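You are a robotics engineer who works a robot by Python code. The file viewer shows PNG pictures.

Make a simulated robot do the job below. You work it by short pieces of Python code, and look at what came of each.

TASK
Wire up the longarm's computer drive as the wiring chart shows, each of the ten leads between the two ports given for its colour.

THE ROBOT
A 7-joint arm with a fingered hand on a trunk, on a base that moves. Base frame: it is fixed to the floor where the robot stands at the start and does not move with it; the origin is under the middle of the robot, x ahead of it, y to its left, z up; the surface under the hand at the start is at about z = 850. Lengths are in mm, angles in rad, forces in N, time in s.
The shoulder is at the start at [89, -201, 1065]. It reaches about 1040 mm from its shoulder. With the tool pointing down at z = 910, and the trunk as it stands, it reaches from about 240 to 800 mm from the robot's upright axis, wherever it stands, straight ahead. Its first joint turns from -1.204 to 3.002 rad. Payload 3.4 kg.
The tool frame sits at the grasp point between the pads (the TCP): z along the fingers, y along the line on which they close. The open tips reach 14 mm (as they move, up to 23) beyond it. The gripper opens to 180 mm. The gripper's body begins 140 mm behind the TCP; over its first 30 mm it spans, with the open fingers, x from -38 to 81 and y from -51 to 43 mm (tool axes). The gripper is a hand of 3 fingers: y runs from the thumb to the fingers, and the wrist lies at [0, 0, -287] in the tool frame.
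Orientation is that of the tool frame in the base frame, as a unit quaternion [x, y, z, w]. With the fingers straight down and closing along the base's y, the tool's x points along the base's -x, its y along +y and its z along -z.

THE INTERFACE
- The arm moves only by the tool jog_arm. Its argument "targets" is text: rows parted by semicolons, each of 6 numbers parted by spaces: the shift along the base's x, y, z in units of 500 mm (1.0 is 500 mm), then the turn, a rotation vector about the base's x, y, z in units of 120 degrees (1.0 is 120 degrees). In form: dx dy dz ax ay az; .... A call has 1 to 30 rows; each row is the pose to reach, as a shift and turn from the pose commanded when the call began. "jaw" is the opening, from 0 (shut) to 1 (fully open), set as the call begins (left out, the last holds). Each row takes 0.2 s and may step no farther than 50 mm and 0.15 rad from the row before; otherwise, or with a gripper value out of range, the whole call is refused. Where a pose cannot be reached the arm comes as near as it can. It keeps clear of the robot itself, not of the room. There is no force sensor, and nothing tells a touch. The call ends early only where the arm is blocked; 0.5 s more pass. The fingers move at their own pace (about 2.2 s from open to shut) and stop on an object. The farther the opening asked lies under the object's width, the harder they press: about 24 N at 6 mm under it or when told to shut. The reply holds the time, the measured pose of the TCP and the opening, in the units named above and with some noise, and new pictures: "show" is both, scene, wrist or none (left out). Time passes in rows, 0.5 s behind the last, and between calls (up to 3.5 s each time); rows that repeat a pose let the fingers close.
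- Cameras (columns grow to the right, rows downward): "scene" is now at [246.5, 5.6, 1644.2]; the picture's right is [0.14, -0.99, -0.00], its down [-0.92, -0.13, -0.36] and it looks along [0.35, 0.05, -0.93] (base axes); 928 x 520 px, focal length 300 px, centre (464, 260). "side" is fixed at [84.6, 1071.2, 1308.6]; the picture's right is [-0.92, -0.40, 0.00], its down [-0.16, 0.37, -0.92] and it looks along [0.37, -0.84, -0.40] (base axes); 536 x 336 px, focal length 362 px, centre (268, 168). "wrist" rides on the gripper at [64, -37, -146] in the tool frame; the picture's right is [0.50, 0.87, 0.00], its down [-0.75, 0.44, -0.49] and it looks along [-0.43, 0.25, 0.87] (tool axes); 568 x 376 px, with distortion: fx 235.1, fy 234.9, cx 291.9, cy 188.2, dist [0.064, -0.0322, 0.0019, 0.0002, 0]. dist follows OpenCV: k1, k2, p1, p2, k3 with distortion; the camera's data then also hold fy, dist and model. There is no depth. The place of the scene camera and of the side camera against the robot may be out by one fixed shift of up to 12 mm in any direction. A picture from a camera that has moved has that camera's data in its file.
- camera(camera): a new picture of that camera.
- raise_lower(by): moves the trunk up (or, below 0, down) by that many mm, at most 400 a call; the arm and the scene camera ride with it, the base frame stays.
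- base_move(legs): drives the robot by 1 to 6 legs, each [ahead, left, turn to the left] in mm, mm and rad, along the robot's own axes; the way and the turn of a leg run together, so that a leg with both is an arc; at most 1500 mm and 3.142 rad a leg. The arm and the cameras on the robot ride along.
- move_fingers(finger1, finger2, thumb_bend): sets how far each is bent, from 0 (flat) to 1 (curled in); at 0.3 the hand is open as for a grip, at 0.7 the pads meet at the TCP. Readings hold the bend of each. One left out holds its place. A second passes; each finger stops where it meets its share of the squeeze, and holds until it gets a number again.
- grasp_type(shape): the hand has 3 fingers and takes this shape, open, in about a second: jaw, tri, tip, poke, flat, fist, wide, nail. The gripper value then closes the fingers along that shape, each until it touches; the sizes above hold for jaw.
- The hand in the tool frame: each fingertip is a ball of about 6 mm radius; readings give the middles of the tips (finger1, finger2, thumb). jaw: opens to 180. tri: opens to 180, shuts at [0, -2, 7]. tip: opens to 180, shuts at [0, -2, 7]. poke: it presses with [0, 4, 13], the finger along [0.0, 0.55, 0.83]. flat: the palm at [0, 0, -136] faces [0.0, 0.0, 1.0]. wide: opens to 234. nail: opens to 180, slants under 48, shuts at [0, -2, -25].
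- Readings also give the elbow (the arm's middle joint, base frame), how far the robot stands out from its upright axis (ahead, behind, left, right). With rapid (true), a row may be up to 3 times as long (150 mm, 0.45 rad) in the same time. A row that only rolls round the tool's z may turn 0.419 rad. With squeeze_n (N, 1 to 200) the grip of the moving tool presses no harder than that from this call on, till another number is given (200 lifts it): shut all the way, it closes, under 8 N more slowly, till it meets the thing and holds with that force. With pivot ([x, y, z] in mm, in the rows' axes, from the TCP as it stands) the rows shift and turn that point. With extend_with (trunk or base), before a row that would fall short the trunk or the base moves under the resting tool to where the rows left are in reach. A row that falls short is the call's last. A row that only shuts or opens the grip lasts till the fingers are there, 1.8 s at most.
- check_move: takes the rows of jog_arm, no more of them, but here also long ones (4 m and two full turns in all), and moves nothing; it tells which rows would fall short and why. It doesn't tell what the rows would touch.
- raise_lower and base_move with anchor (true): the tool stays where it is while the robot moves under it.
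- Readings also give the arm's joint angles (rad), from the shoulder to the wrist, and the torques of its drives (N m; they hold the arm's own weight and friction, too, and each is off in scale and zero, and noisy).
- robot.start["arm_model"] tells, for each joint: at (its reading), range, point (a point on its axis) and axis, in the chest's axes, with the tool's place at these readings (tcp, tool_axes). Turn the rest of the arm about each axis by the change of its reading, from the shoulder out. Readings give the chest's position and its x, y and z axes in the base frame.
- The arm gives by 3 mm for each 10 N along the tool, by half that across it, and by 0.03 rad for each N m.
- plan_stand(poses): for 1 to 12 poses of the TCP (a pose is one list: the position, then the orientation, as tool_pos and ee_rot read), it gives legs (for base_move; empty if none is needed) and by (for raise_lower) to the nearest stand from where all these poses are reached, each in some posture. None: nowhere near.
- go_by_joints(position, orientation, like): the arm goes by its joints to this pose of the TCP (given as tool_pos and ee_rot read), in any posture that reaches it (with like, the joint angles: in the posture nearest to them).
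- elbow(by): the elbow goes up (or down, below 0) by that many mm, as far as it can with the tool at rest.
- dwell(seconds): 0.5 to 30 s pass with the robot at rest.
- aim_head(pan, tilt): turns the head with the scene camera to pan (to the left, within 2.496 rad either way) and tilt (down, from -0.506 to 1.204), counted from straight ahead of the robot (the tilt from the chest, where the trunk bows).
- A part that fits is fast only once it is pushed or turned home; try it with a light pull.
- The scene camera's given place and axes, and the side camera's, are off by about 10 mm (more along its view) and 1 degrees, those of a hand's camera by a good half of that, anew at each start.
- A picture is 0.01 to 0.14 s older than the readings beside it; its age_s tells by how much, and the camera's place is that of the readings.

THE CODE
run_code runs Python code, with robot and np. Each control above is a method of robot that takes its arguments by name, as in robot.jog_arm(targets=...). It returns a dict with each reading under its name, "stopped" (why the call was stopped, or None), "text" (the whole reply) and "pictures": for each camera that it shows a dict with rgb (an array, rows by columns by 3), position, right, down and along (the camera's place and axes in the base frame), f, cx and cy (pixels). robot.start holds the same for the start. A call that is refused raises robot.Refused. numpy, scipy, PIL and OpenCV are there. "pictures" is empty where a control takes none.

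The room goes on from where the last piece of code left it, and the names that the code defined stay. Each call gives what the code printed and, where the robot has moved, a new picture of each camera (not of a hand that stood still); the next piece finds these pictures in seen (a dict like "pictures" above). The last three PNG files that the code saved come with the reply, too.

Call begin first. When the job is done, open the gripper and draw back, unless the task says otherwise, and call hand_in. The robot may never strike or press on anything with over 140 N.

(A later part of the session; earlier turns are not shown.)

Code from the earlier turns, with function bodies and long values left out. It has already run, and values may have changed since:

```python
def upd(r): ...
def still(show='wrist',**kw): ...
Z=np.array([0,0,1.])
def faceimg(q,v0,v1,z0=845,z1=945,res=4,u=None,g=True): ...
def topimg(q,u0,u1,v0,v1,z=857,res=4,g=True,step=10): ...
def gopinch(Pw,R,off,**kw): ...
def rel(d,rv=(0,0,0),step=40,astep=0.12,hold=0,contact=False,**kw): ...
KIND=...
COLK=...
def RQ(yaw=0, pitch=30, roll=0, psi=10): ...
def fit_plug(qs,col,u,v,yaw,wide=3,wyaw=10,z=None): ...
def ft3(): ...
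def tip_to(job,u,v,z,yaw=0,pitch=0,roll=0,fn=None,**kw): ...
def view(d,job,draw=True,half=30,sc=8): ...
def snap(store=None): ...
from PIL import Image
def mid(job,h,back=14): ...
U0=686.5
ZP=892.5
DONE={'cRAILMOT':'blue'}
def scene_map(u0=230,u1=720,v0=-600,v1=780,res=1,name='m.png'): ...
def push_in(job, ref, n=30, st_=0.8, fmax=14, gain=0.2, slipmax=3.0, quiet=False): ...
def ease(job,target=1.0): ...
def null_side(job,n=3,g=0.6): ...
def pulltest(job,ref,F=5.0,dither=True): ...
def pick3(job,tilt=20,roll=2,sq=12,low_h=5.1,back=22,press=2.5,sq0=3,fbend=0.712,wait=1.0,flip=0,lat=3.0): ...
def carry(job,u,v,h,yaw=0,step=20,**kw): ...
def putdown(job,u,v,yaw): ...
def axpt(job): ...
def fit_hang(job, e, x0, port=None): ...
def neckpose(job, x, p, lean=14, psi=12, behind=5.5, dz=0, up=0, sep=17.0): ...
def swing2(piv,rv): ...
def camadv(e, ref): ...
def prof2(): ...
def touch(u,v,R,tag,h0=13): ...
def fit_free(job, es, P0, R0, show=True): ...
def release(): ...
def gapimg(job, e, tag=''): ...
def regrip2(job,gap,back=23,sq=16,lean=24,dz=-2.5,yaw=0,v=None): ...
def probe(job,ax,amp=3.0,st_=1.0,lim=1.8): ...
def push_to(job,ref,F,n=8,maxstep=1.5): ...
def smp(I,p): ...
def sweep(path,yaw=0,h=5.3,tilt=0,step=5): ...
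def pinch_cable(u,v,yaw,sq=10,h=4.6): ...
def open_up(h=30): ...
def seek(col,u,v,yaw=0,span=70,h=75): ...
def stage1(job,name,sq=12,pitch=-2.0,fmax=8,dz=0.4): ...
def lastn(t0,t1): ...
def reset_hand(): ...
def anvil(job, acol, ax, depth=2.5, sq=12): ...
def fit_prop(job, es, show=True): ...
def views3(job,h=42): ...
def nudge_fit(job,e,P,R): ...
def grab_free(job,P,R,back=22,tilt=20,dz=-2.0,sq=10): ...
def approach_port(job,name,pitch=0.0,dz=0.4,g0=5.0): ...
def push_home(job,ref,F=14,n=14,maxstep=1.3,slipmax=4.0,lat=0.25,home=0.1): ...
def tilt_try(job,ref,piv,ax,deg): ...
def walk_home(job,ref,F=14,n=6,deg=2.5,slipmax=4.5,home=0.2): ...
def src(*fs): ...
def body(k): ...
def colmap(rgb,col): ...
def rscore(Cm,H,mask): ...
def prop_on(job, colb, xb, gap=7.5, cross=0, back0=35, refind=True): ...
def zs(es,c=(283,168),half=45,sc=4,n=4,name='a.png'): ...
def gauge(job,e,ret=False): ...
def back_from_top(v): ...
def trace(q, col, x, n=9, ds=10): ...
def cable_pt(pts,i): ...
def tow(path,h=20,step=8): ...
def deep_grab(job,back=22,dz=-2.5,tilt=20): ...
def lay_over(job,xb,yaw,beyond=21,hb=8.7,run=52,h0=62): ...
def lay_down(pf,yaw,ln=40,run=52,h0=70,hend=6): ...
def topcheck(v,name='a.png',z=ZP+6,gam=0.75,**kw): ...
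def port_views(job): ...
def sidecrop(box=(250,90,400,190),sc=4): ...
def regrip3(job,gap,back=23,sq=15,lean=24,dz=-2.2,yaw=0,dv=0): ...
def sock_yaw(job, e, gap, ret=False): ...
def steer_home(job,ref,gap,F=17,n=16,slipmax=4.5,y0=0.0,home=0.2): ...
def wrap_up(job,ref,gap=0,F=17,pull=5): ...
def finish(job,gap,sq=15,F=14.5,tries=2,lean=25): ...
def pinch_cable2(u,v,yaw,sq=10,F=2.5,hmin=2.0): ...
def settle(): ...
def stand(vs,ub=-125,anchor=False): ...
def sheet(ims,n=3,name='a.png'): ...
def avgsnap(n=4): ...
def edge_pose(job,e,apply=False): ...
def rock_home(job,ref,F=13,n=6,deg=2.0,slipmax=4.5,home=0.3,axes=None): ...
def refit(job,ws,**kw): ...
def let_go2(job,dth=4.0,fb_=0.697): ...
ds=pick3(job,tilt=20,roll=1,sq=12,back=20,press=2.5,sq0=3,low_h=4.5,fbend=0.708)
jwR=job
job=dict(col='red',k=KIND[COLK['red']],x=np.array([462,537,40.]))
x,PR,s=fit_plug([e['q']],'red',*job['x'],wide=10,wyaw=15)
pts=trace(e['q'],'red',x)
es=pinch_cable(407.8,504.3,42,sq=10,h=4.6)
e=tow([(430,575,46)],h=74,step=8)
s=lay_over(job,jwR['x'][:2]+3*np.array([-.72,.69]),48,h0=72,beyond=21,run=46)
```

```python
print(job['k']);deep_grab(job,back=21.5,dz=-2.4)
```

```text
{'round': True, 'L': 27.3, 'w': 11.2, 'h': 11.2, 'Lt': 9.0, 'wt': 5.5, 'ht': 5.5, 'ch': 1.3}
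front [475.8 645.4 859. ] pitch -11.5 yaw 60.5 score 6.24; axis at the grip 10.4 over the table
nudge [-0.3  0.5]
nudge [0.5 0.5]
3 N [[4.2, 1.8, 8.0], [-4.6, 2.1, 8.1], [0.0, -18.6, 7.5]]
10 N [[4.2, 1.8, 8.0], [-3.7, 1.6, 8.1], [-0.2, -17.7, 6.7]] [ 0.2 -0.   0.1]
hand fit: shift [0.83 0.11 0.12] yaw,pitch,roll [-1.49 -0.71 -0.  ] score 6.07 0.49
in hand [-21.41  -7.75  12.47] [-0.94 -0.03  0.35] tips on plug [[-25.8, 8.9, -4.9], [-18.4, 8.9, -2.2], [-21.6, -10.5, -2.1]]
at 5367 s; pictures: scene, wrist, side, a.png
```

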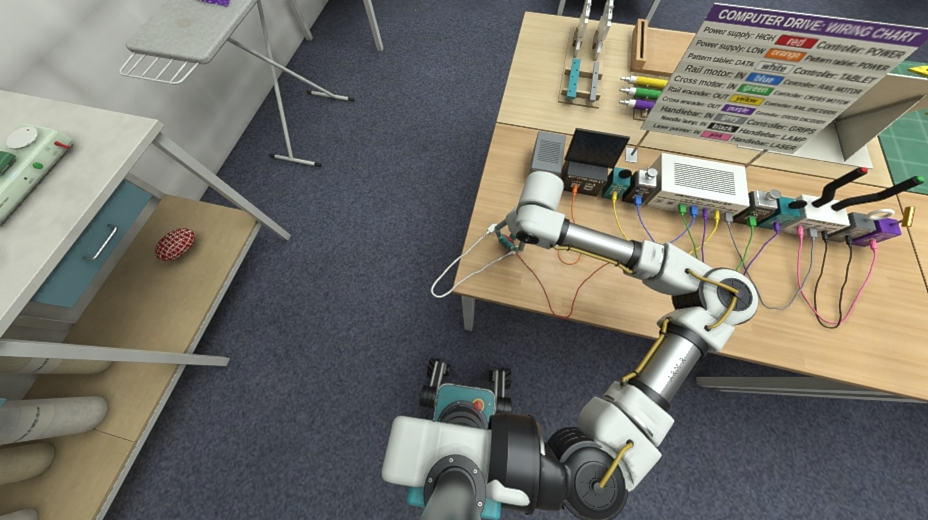

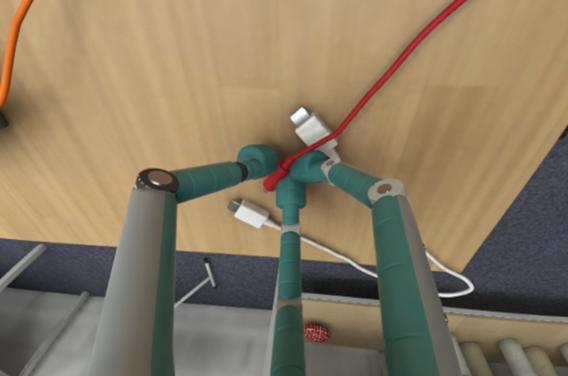

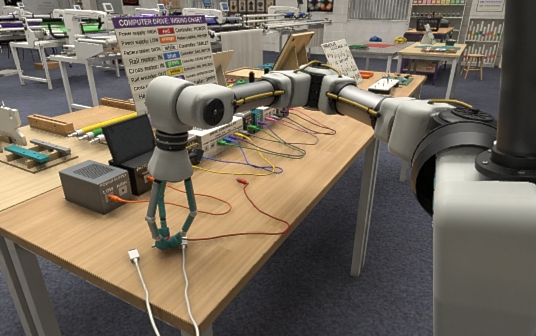

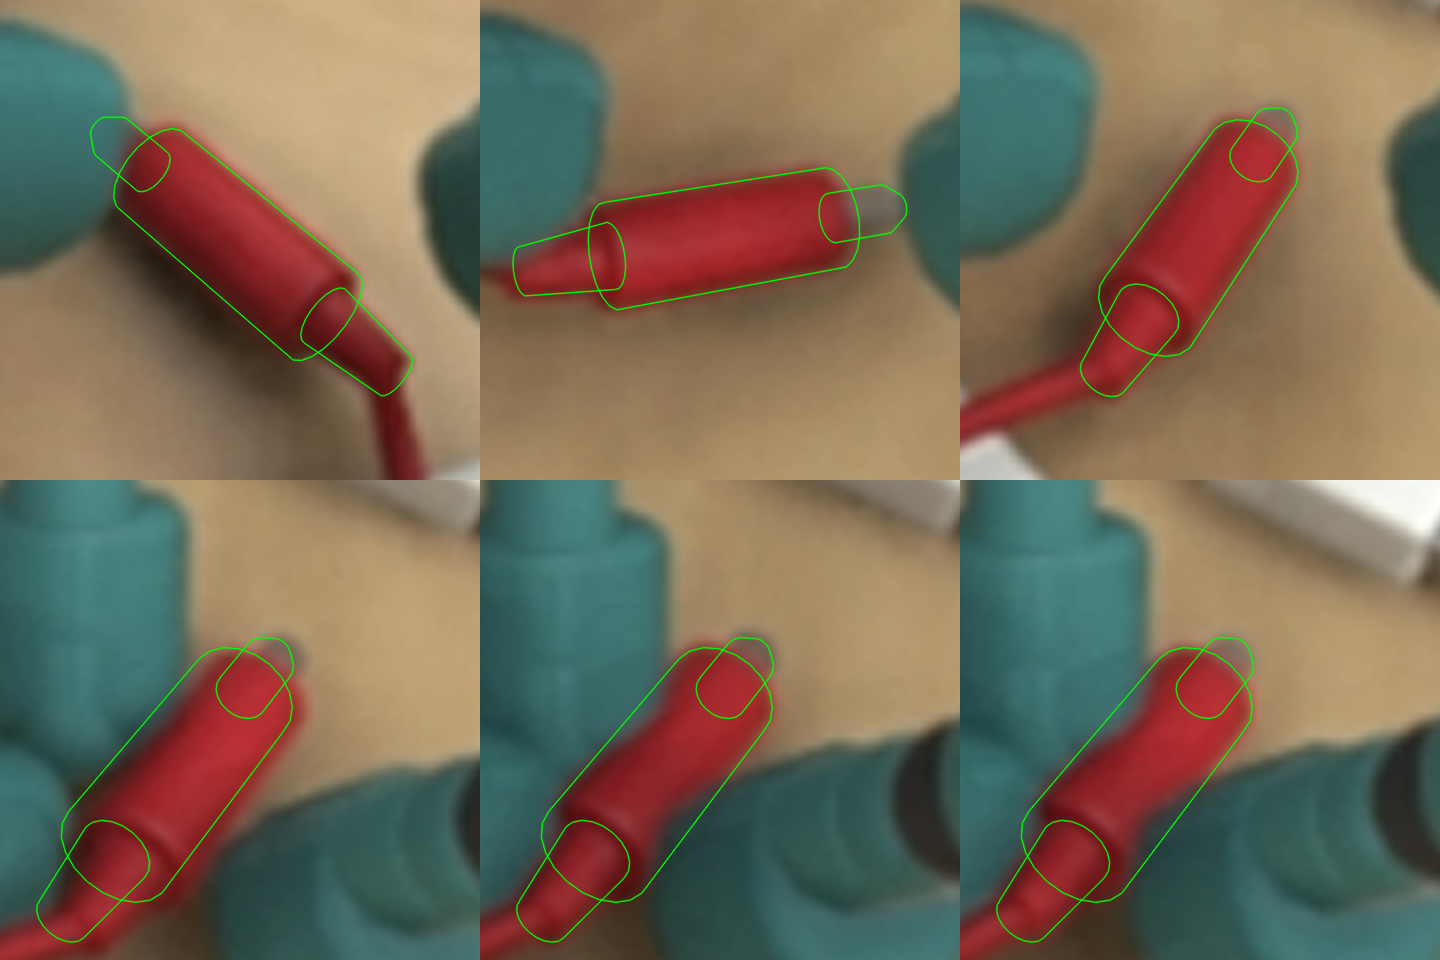

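```python
e=carry(job,490,640,55,yaw=52,step=8,pitch=-6)
e=carry(job,560,590,70,yaw=28,step=9,pitch=-2)
e=carry(job,615,550,62,yaw=5,step=9,pitch=-2)
e=carry(job,640,546,50,yaw=0,step=9,pitch=-2)
ref=approach_port(job,'psHIGH',pitch=-2,g0=5.5);print(ft3(),job['port']);sheet([view(ref,job),faceimg(ref['q'],490,610,860,935,res=6)],2)
```

```text
at [490. 640. 908.] held 0.45 [0.   0.   0.97]
at [560. 590. 923.] held 0.53 [-0.13  0.6   0.96]
at [615. 550. 915.] held 0.56 [-0.08  0.81  0.95]
at [640. 546. 903.] held 0.53 [0.03 0.67 0.94]
at [646. 546. 892.] held 0.50 [0.   0.59 0.95]
18 hole [546.31 891.48   0.99]
11 hole [546.61 890.92   0.98]
hand fit: shift [-0.08 -0.    0.13] yaw,pitch,roll [-0.27 -0.68  0.  ] score 6.12 0.51
in hand [-21.41  -7.9   12.8 ] [-0.93 -0.03  0.36] tips on plug [[-25.9, 8.9, -4.9], [-18.5, 8.9, -2.1], [-21.7, -10.5, -2.1]]
[[4.2, 1.8, 8.0], [-3.7, 1.6, 8.1], [-0.2, -17.7, 6.7]] (np.float64(546.4576224590342), np.float64(891.1965313695371))
at 5382 s; pictures: scene, wrist, side, a.png
```

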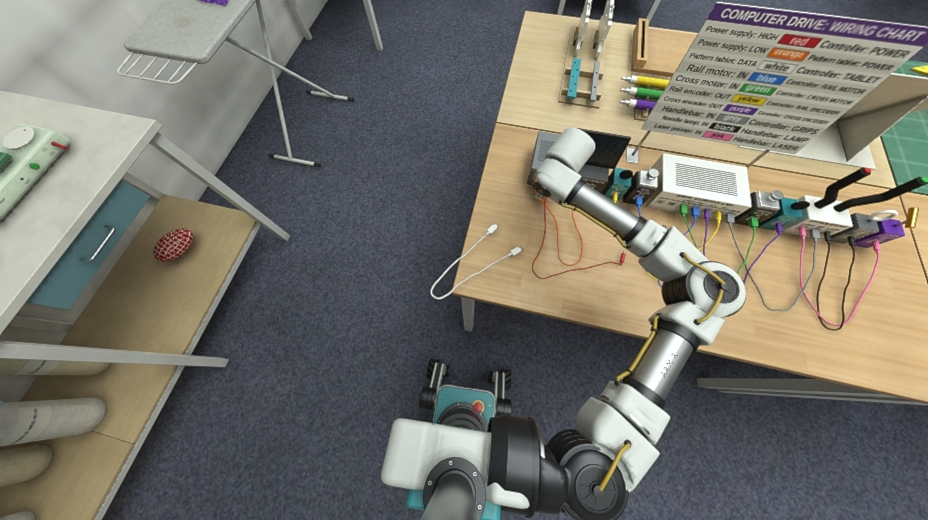

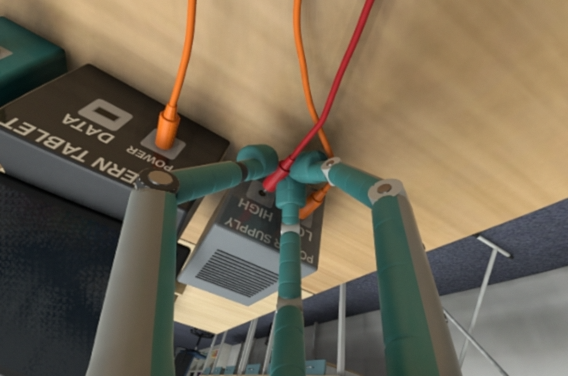

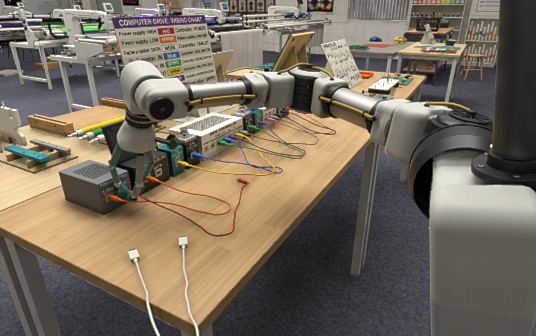

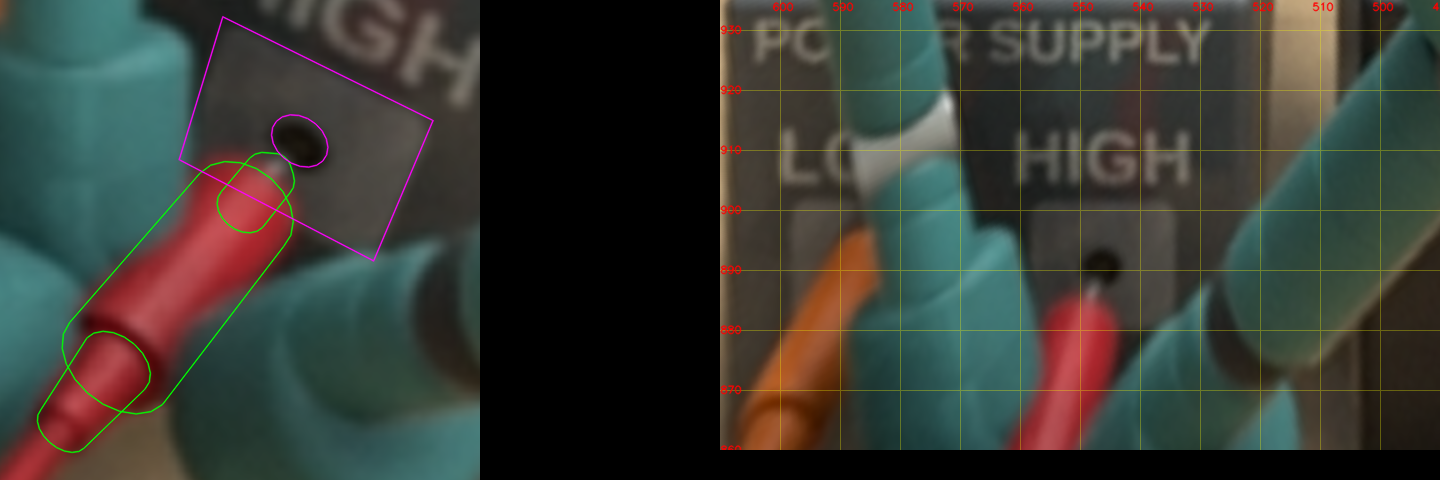

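```python
job['port']=(job['port'][0],890.9);v,z=job['port'];tip_to(job,U0-4.5,v,z,step=3,pitch=-2);ref=snap();job['ref']=ref;job['tau0']=np.array(ref['r']['joint torques'])
seq=push_in(job,ref,n=26,st_=0.9,fmax=8,gain=.15,slipmax=2);print(gauge(job,seq[-1]));sheet([view(x,job) for x in (ref,seq[len(seq)//2],seq[-1])]+[gauge(job,seq[-1],True)[1]],4)
```

```text
cmd -3.6 depth -3.4 slip 0.0 (1.00) F [ 0.6  0.1 -0.5] v,z [0.1 0.1]
cmd -2.7 depth -2.9 slip 0.0 (1.00) F [-0.5 -0.   0.4] v,z [0.1 0.1]
cmd -1.8 depth -2.0 slip 0.1 (1.00) F [-0.2 -0.2  0.3] v,z [0.1 0.1]
cmd -0.9 depth -1.4 slip 0.1 (1.00) F [-1.1 -0.4  0.3] v,z [0.1 0.1]
cmd -0.0 depth -0.5 slip 0.2 (1.00) F [-0.9 -0.3 -0.7] v,z [0.1 0.1]
cmd 0.9 depth -0.2 slip 0.4 (1.00) F [-2.3 -0.4  0.3] v,z [0.1 0.1]
cmd 1.8 depth 0.4 slip 0.5 (1.00) F [-2.6 -0.3  0.2] v,z [0.1 0.1]
cmd 2.7 depth 0.7 slip 0.8 (0.99) F [-3.5 -0.2 -0.5] v,z [0.1 0.1]
cmd 3.6 depth 0.9 slip 1.0 (0.99) F [-5.2 -0.3  0.3] v,z [0.1 0.1]
cmd 4.5 depth 1.2 slip 1.2 (0.99) F [-6.1 -0.4  0. ] v,z [0.1 0.1]
cmd 5.4 depth 1.6 slip 1.4 (0.99) F [-7.2 -0.4 -0. ] v,z [0.1 0.1]
cmd 6.3 depth 2.1 slip 1.8 (0.98) F [-7.1 -0.5 -1. ] v,z [0.1 0.1]
cmd 7.2 depth 2.1 slip 2.1 (0.98) F [-9.  -0.6  0.3] v,z [0.1 0.1]
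end: slip peak 9.0 depth 2.1
5.0
at 5393 s; pictures: scene, wrist, side, a.png
```

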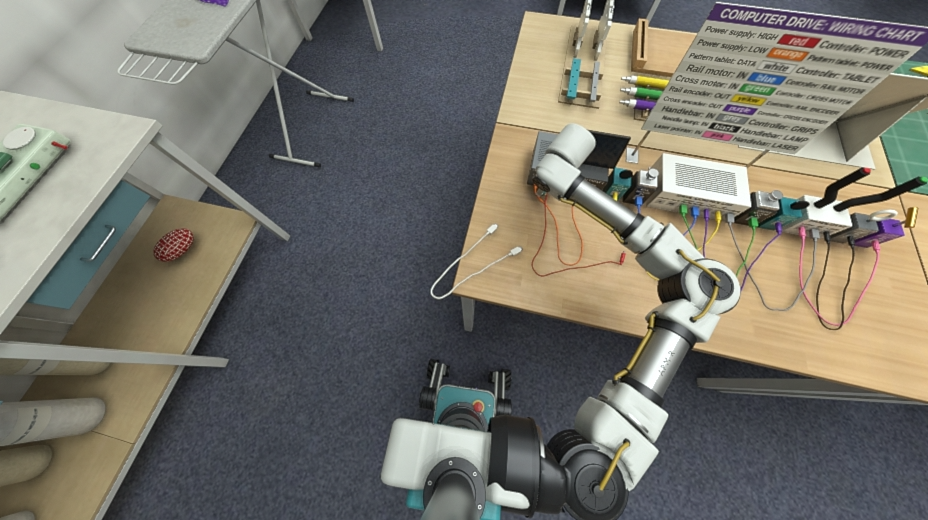

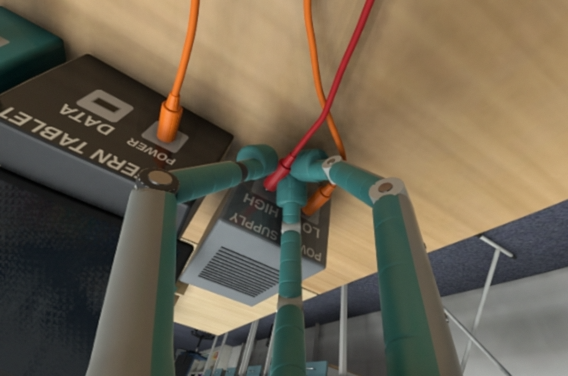

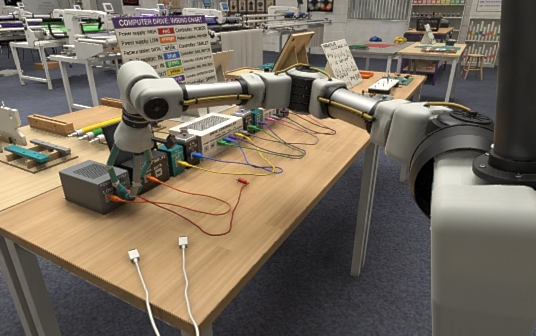

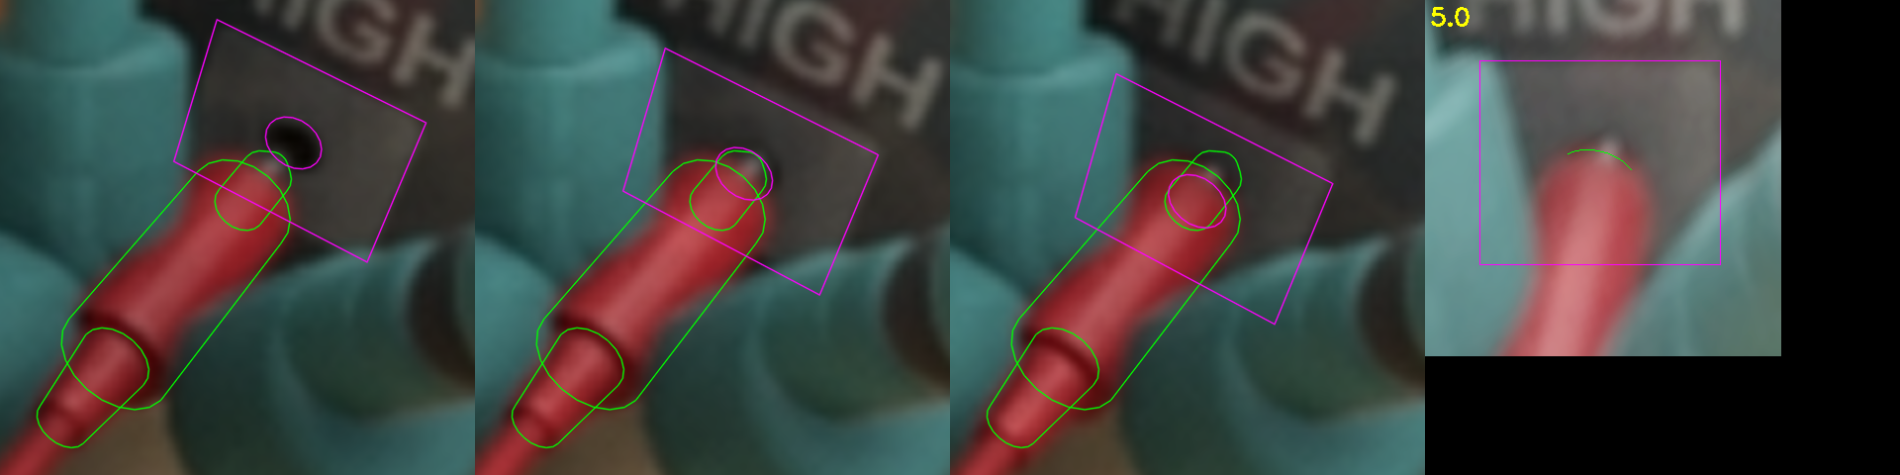

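```python
print(ease(job,1.5));still('none',jaw=0,squeeze_n=13.5);upd(robot.dwell(seconds=0.5));print(ft3(),null_side(job));job['ty']=ft3()[2][1];ref=snap();job['ref']=ref
seq,why=walk_home(job,ref,F=13,n=5);sheet([view(seq[-1],job)]+[gauge(job,x,True)[1] for x in seq[-2:]],3)
```

```text
[-2.11 -0.83 -0.14]
[[4.5, 1.6, 8.2], [-3.2, 2.1, 7.6], [0.3, -17.2, 5.6]] [-0.3 -0.6  0.1]
push F [-12.3  -0.9   0. ] slip 1.4 depth 4.8 gauge 4.2 force | rock F [-8.1 -0.9 -0.6] slip 1.5 depth 6.2 gauge 2.9 [0.3, -17.2, 5.6]
push F [-12.1  -1.6   0.9] slip 1.8 depth 6.9 gauge 2.3 force | rock F [-10.6  -0.8  -0.1] slip 1.9 depth 7.3 gauge 0.9 [0.3, -17.2, 5.6]
push F [-13.2  -0.7   0.3] slip 2.0 depth 7.4 gauge 1.3 force | rock F [-11.4  -1.2   0.6] slip 2.3 depth 7.7 gauge 0.8 [-0.4, -17.5, 6.5]
push F [-13.1  -0.9   0.6] slip 2.4 depth 7.8 gauge 0.8 force | rock F [-12.6  -1.1   0.9] slip 2.6 depth 7.7 gauge 1.0 [-0.4, -17.5, 6.5]
push F [-13.   -1.    1.3] slip 2.6 depth 7.5 gauge 0.9 force | rock F [-12.4  -1.    0.8] slip 2.8 depth 7.6 gauge 0.8 [-0.4, -17.5, 6.5]
end: steps
at 5415 s; pictures: scene, wrist, side, a.png
```

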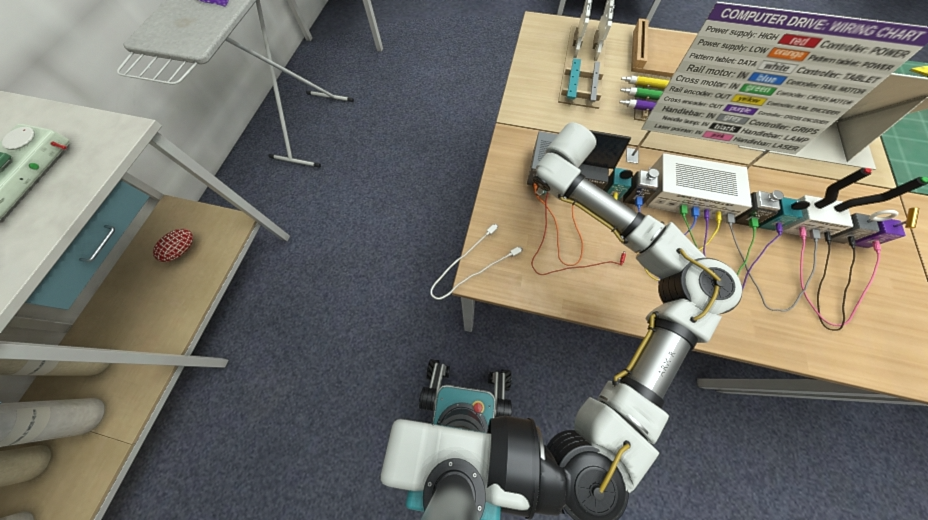

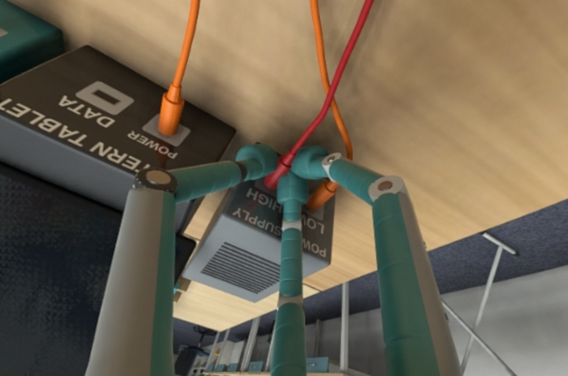

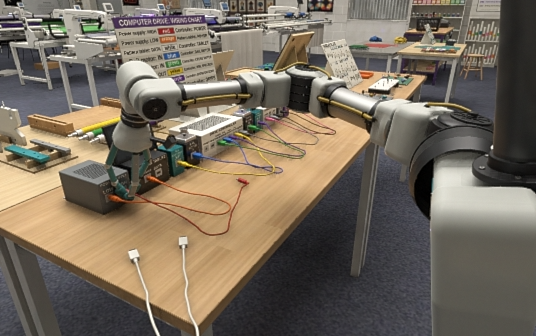

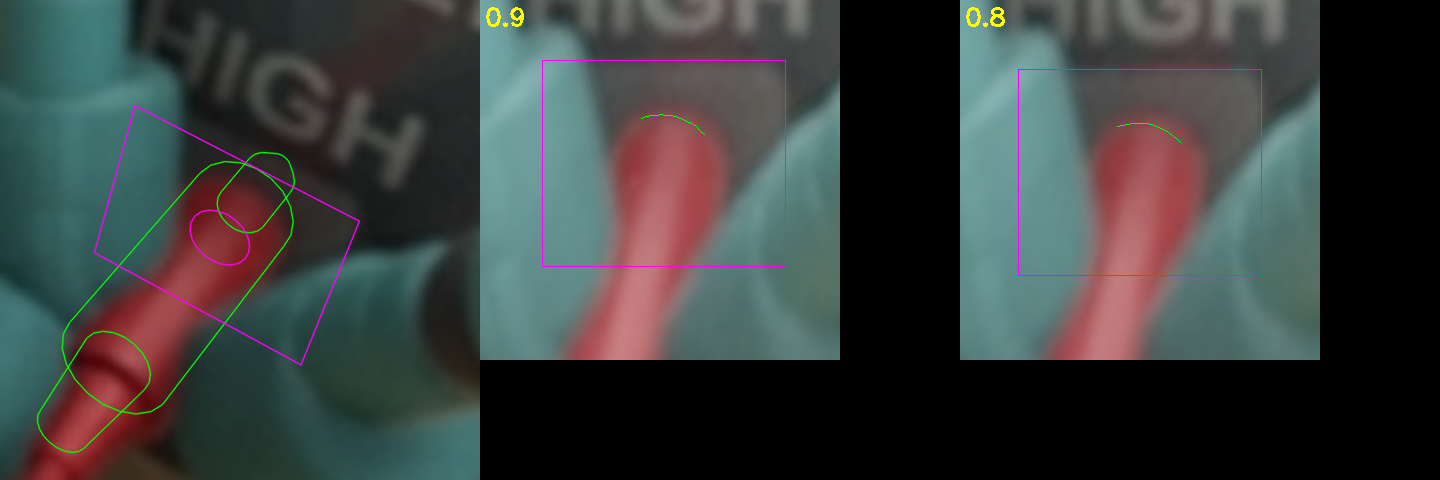

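```python
print(ease(job,0));print(null_side(job));e=pulltest(job,ref,5,dither=False);print(gauge(job,e))
ease(job,0.3);release();im=topcheck(555,z=ZP,w=60,res=12)
```

```text
[ 0.01 -0.64  1.1 ]
[ 1.6 -1.8  0.6]
pull (N, moved mm): [(4.0, -0.2), (4.2, -0.3), (6.1, 0.2)]
0.8
at 5438 s; pictures: scene, wrist, side, a.png
```

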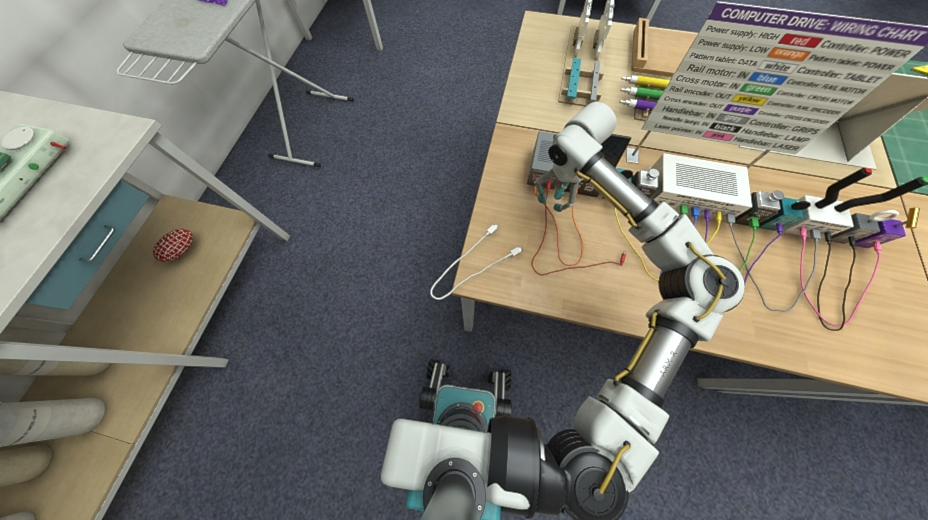

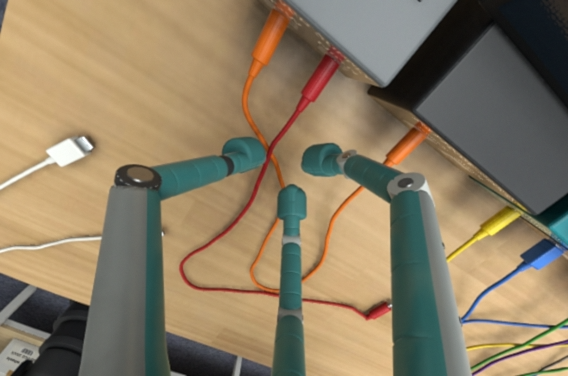

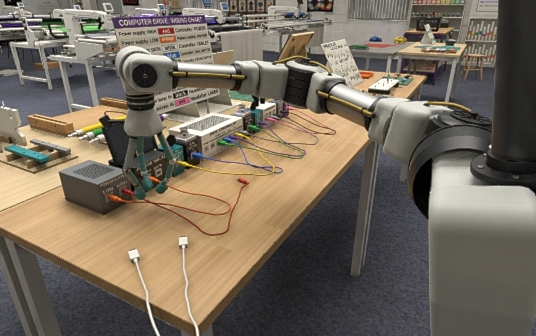

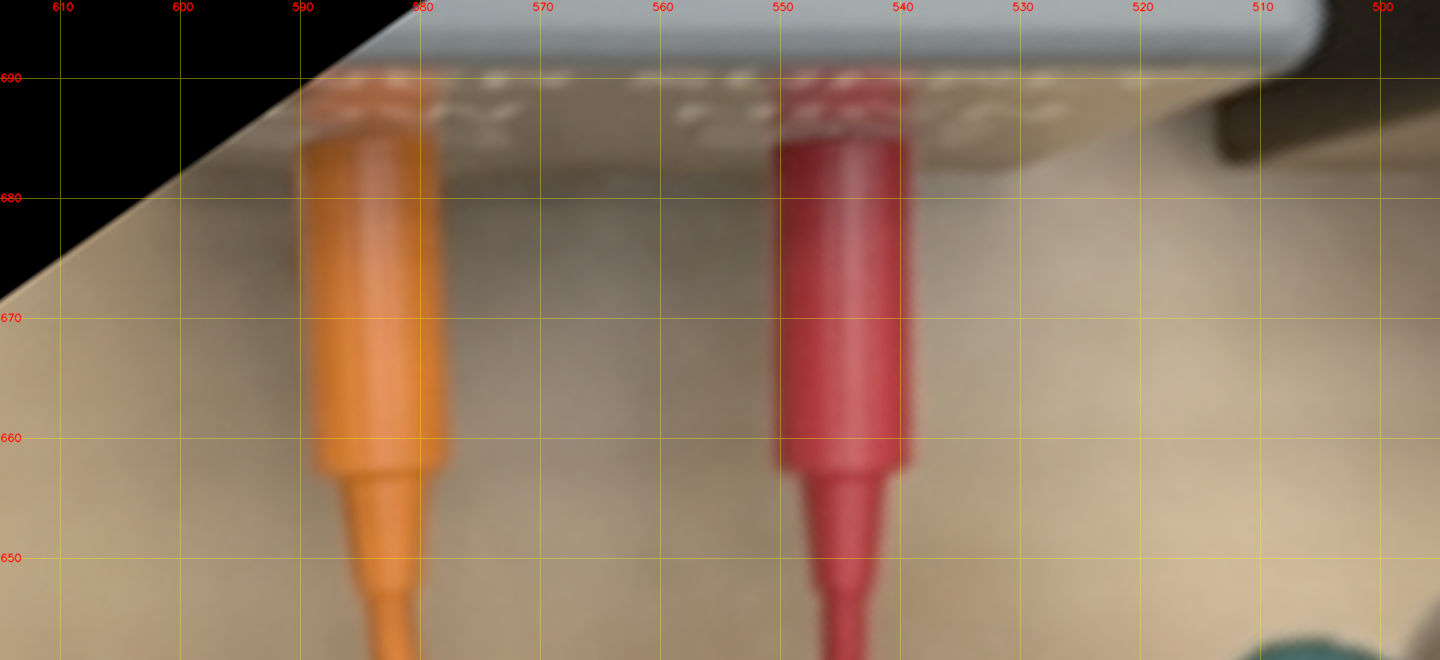

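```python
DONE['psHIGH']='red';back_from_top(560)
job=jwR;gopinch(mid(job,70,14),RQ(-43,10,0,0),np.array([-3,-6,7.]),step=30);e=snap()
x,PR,s=fit_plug([e['q']],'white',*job['x'],wide=12,wyaw=15);print(np.round(x,1),s);job['x']=x
scene_map(u0=180,u1=700,v0=100,v1=850,res=1.6);Image.fromarray(topimg(e['q'],300,600,240,700,z=857,res=2.5,step=20)).save('a.png')
```

```text
[442.3 606.  -47.6] 0.781311525074281
at 5447 s; pictures: scene, wrist, side, m.png, a.png
```

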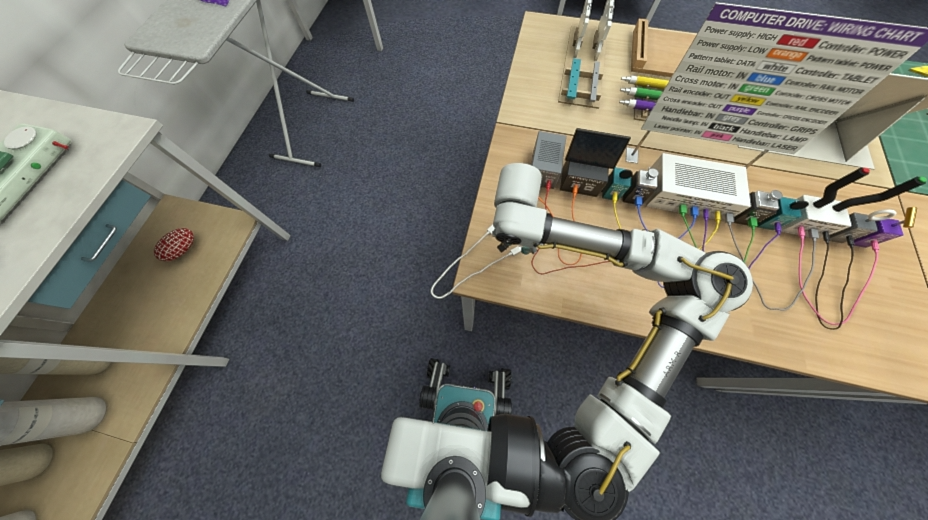

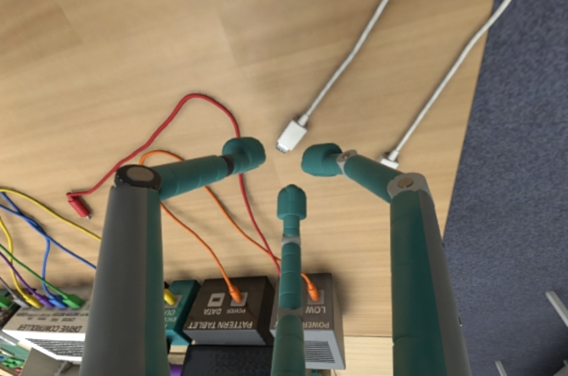

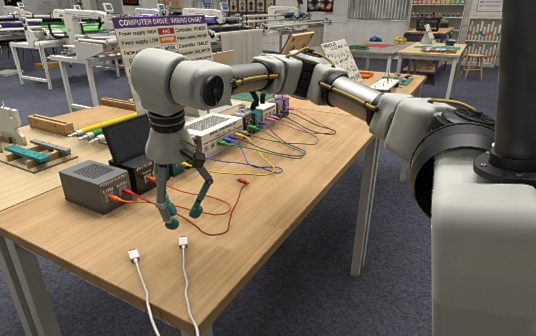

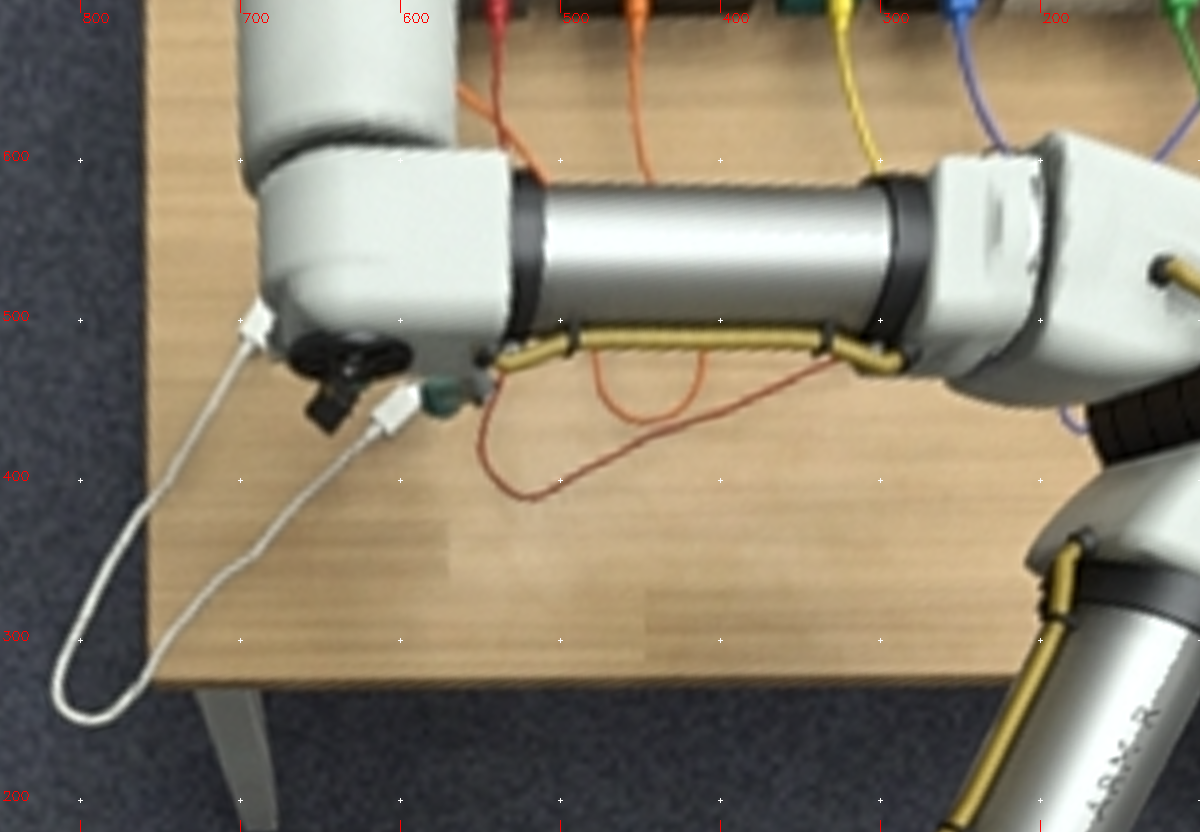

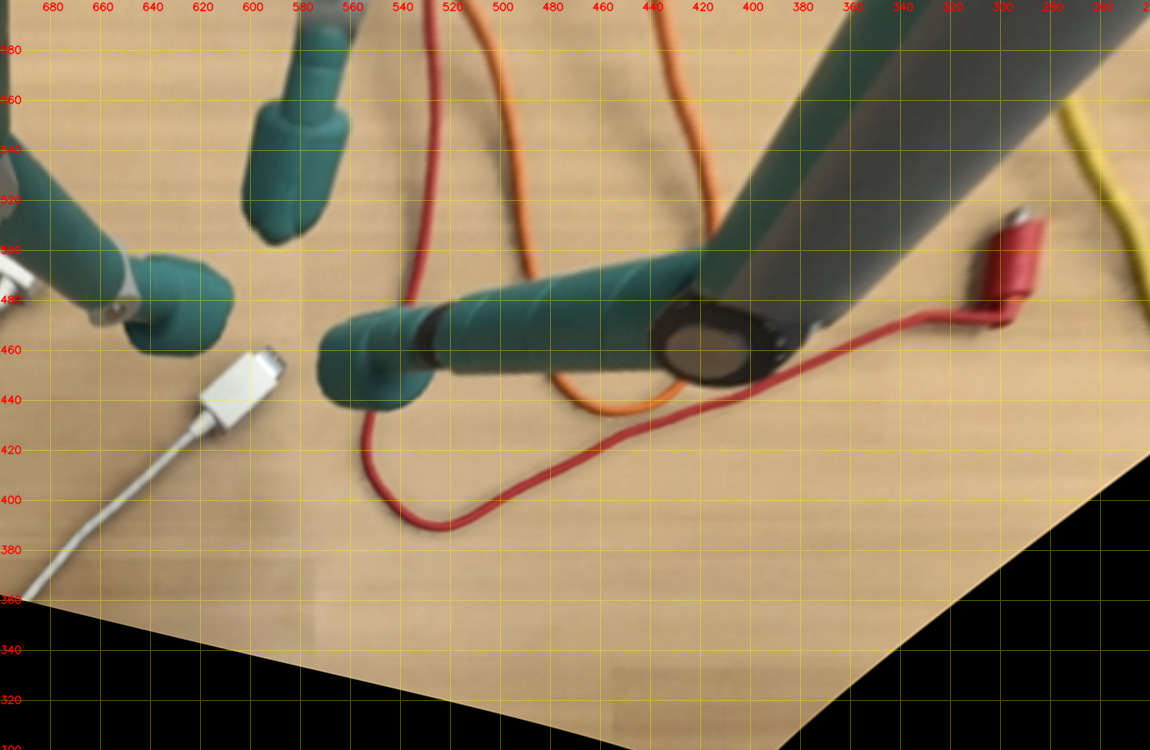

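```python
ds=pick3(job,tilt=20,roll=1,sq=13,back=20,press=2.5,sq0=3,low_h=4.5,fbend=0.708);job['ty']=ft3()[2][1]
es=[carry(job,u,v,h,yaw=y,step=9) for u,v,h,y in((440,560,35,-52),(405,480,35,-62),(405,380,30,-55),(425,292,25,-20))]
sheet([view(x,job) for x in (ds[0],ds[-1],es[-1])],3);scene_map(u0=180,u1=700,v0=100,v1=850,res=1.6)
```

```text
preset [[6.0, 2.7, 8.1], [-6.2, 3.8, 7.9], [0.1, -29.3, 6.8]]
fit [442.17 605.74 -47.72] 0.66
fit [441.36 605.7  -48.05] 0.59
fit [441.96 605.8  -49.48] 0.65
shut [[3.7, 2.1, 8.3], [-4.8, 2.0, 8.1], [0.3, -24.5, 7.7]] 15.9
hand fit: shift [-0.15  0.29 -0.02] yaw,pitch,roll [ 1.58 -0.59  0.06] score 8.96 0.55
[[-23.3, 12.9, -1.3], [-15.4, 12.8, 1.9], [-20.3, -13.7, 0.0]]
pressed [[3.8, 2.0, 7.1], [-4.8, 2.0, 8.1], [0.3, -24.5, 7.7]] [-0.82  0.67  4.32] [-0.47  0.42  1.  ]
squeezed [[3.6, 0.9, 6.6], [-4.8, 2.0, 8.1], [-0.1, -24.0, 6.0]] [-0.77  0.2   4.15] [-0.04  1.25  0.96]
lifted [[3.6, 0.9, 6.6], [-4.8, 2.0, 8.1], [0.1, -23.6, 7.2]] [0.05 0.92 0.97]
hand fit: shift [ 0.14  0.69 -0.06] yaw,pitch,roll [-1.24 -0.    0.05] score 8.92 0.55
in hand [-19.18 -10.9   14.75] [-0.94 -0.02  0.35] tips on plug [[-24.4, 11.3, -0.2], [-16.1, 12.5, 1.4], [-20.4, -13.2, 0.1]]
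at [440. 560. 888.] held 0.53 [-0.    0.03  1.  ]
at [405. 480. 888.] held 0.55 [0.03 0.04 0.99]
at [405. 380. 883.] held 0.54 [-0.06 -0.09  0.99]
Traceback (most recent call last):
  File "code436", line 2, in <module>
    es=[carry(job,u,v,h,yaw=y,step=9) for u,v,h,y in((440,560,35,-52),(405,480,35,-62),(405,380,30,-55),(425,292,25,-20))]
        ~~~~~^^^^^^^^^^^^^^^^^^^^^^^^
  File "code174", line 23, in carry
    tip_to(job,u,v,ZTAB+h,yaw=yaw,step=step,**kw);e=snap();print('at',np.round(tipw(job)),'held %.2f'%chk_held(job,e),shift_in_hand(job,e,job['ref0']));return e
    ~~~~~~^^^^^^^^^^^^^^^^^^^^^^^^^^^^^^^^^^^^^^^
  File "code45", line 29, in tip_to
    return (fn or safe)(W2B(u,v,z)-R.apply(tip_in(job)),R,**kw)
           ~~~~~~~~~~~~^^^^^^^^^^^^^^^^^^^^^^^^^^^^^^^^^^^^^^^^
  File "code53", line 48, in safe
    if 'every row is in reach' not in t: raise RuntimeError('unreachable: '+t)
                                         ^^^^^^^^^^^^^^^^^^^^^^^^^^^^^^^^^^^^^
RuntimeError: unreachable: would fall short: row 1 (row 1: joint 4, 6 at its end (1 is at the shoulder); short by 49.0 mm and 0.314 rad; another posture of the arm reaches the last pose; with extend_with the robot looks for a place from which the rows are in reach)
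fingertips at the last pose, as now bent (base frame): [[427.0, 275.0, 878.0], [434.0, 272.0, 880.0], [419.0, 250.0, 878.0]]
at 5469 s; pictures: scene, wrist, side
```

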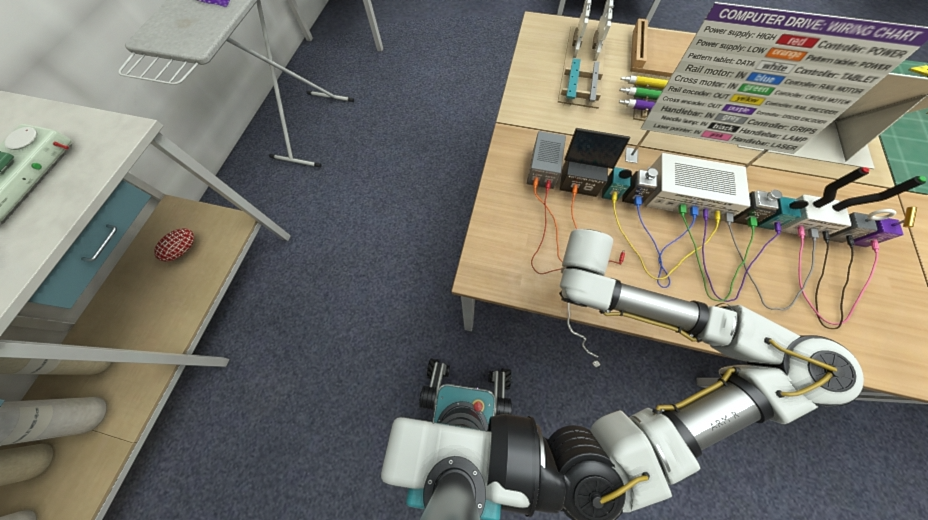

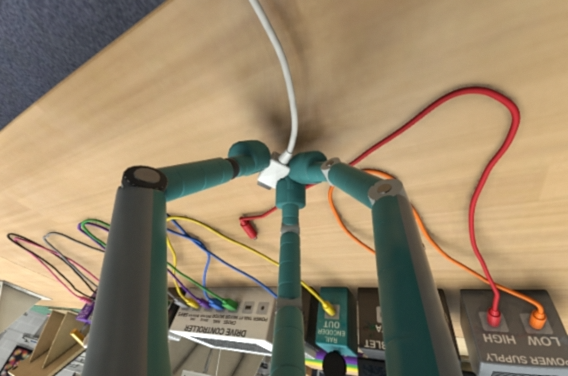

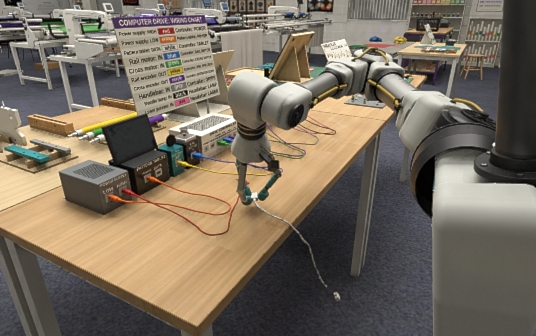

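```python
still('none',jaw=0,squeeze_n=17);upd(robot.dwell(seconds=0.5));job['ty']=ft3()[2][1];print(ft3())
es=[carry(job,u,v,h,yaw=y,step=6) for u,v,h,y in((470,392,40,-40),(550,410,50,-18),(625,422,48,0))]
e=avgsnap();refit(job,[e['w'],snap()['w']],spitch=2.0);job['ref0']=e;print(ft3())
sheet([view(x,job) for x in (ds[-1],es[-1])]+[edge_pose(job,e)[0][::2,::2]],3);scene_map(u0=100,u1=700,v0=100,v1=750,res=1.6)
```

```text
[[3.6, 0.9, 6.6], [-4.0, 1.8, 8.0], [-0.5, -24.4, 6.3]]
at [470. 392. 893.] held 0.45 [ 0.37 -0.15  0.98]
at [550. 410. 903.] held 0.51 [ 0.52 -0.15  0.97]
at [625. 422. 901.] held 0.47 [ 0.61 -0.19  0.96]
hand fit: shift [ 0.29  0.   -0.05] yaw,pitch,roll [ 1.03  0.61 -0.26] score 8.45 0.50
in hand [-19.13 -10.29  14.52] [-0.94 -0.    0.34] tips on plug [[-24.1, 11.1, -0.1], [-16.5, 12.0, 1.2], [-21.2, -13.6, 1.2]]
[[3.6, 0.9, 6.6], [-4.0, 1.8, 8.0], [0.4, -23.8, 5.9]]
edges: shift [ 0.08 -0.27] yaw 2.4 roll 0.1 pitch 0.6 score 4.91 (was 4.86)
at 5488 s; pictures: scene, wrist, side, a.png, m.png
```

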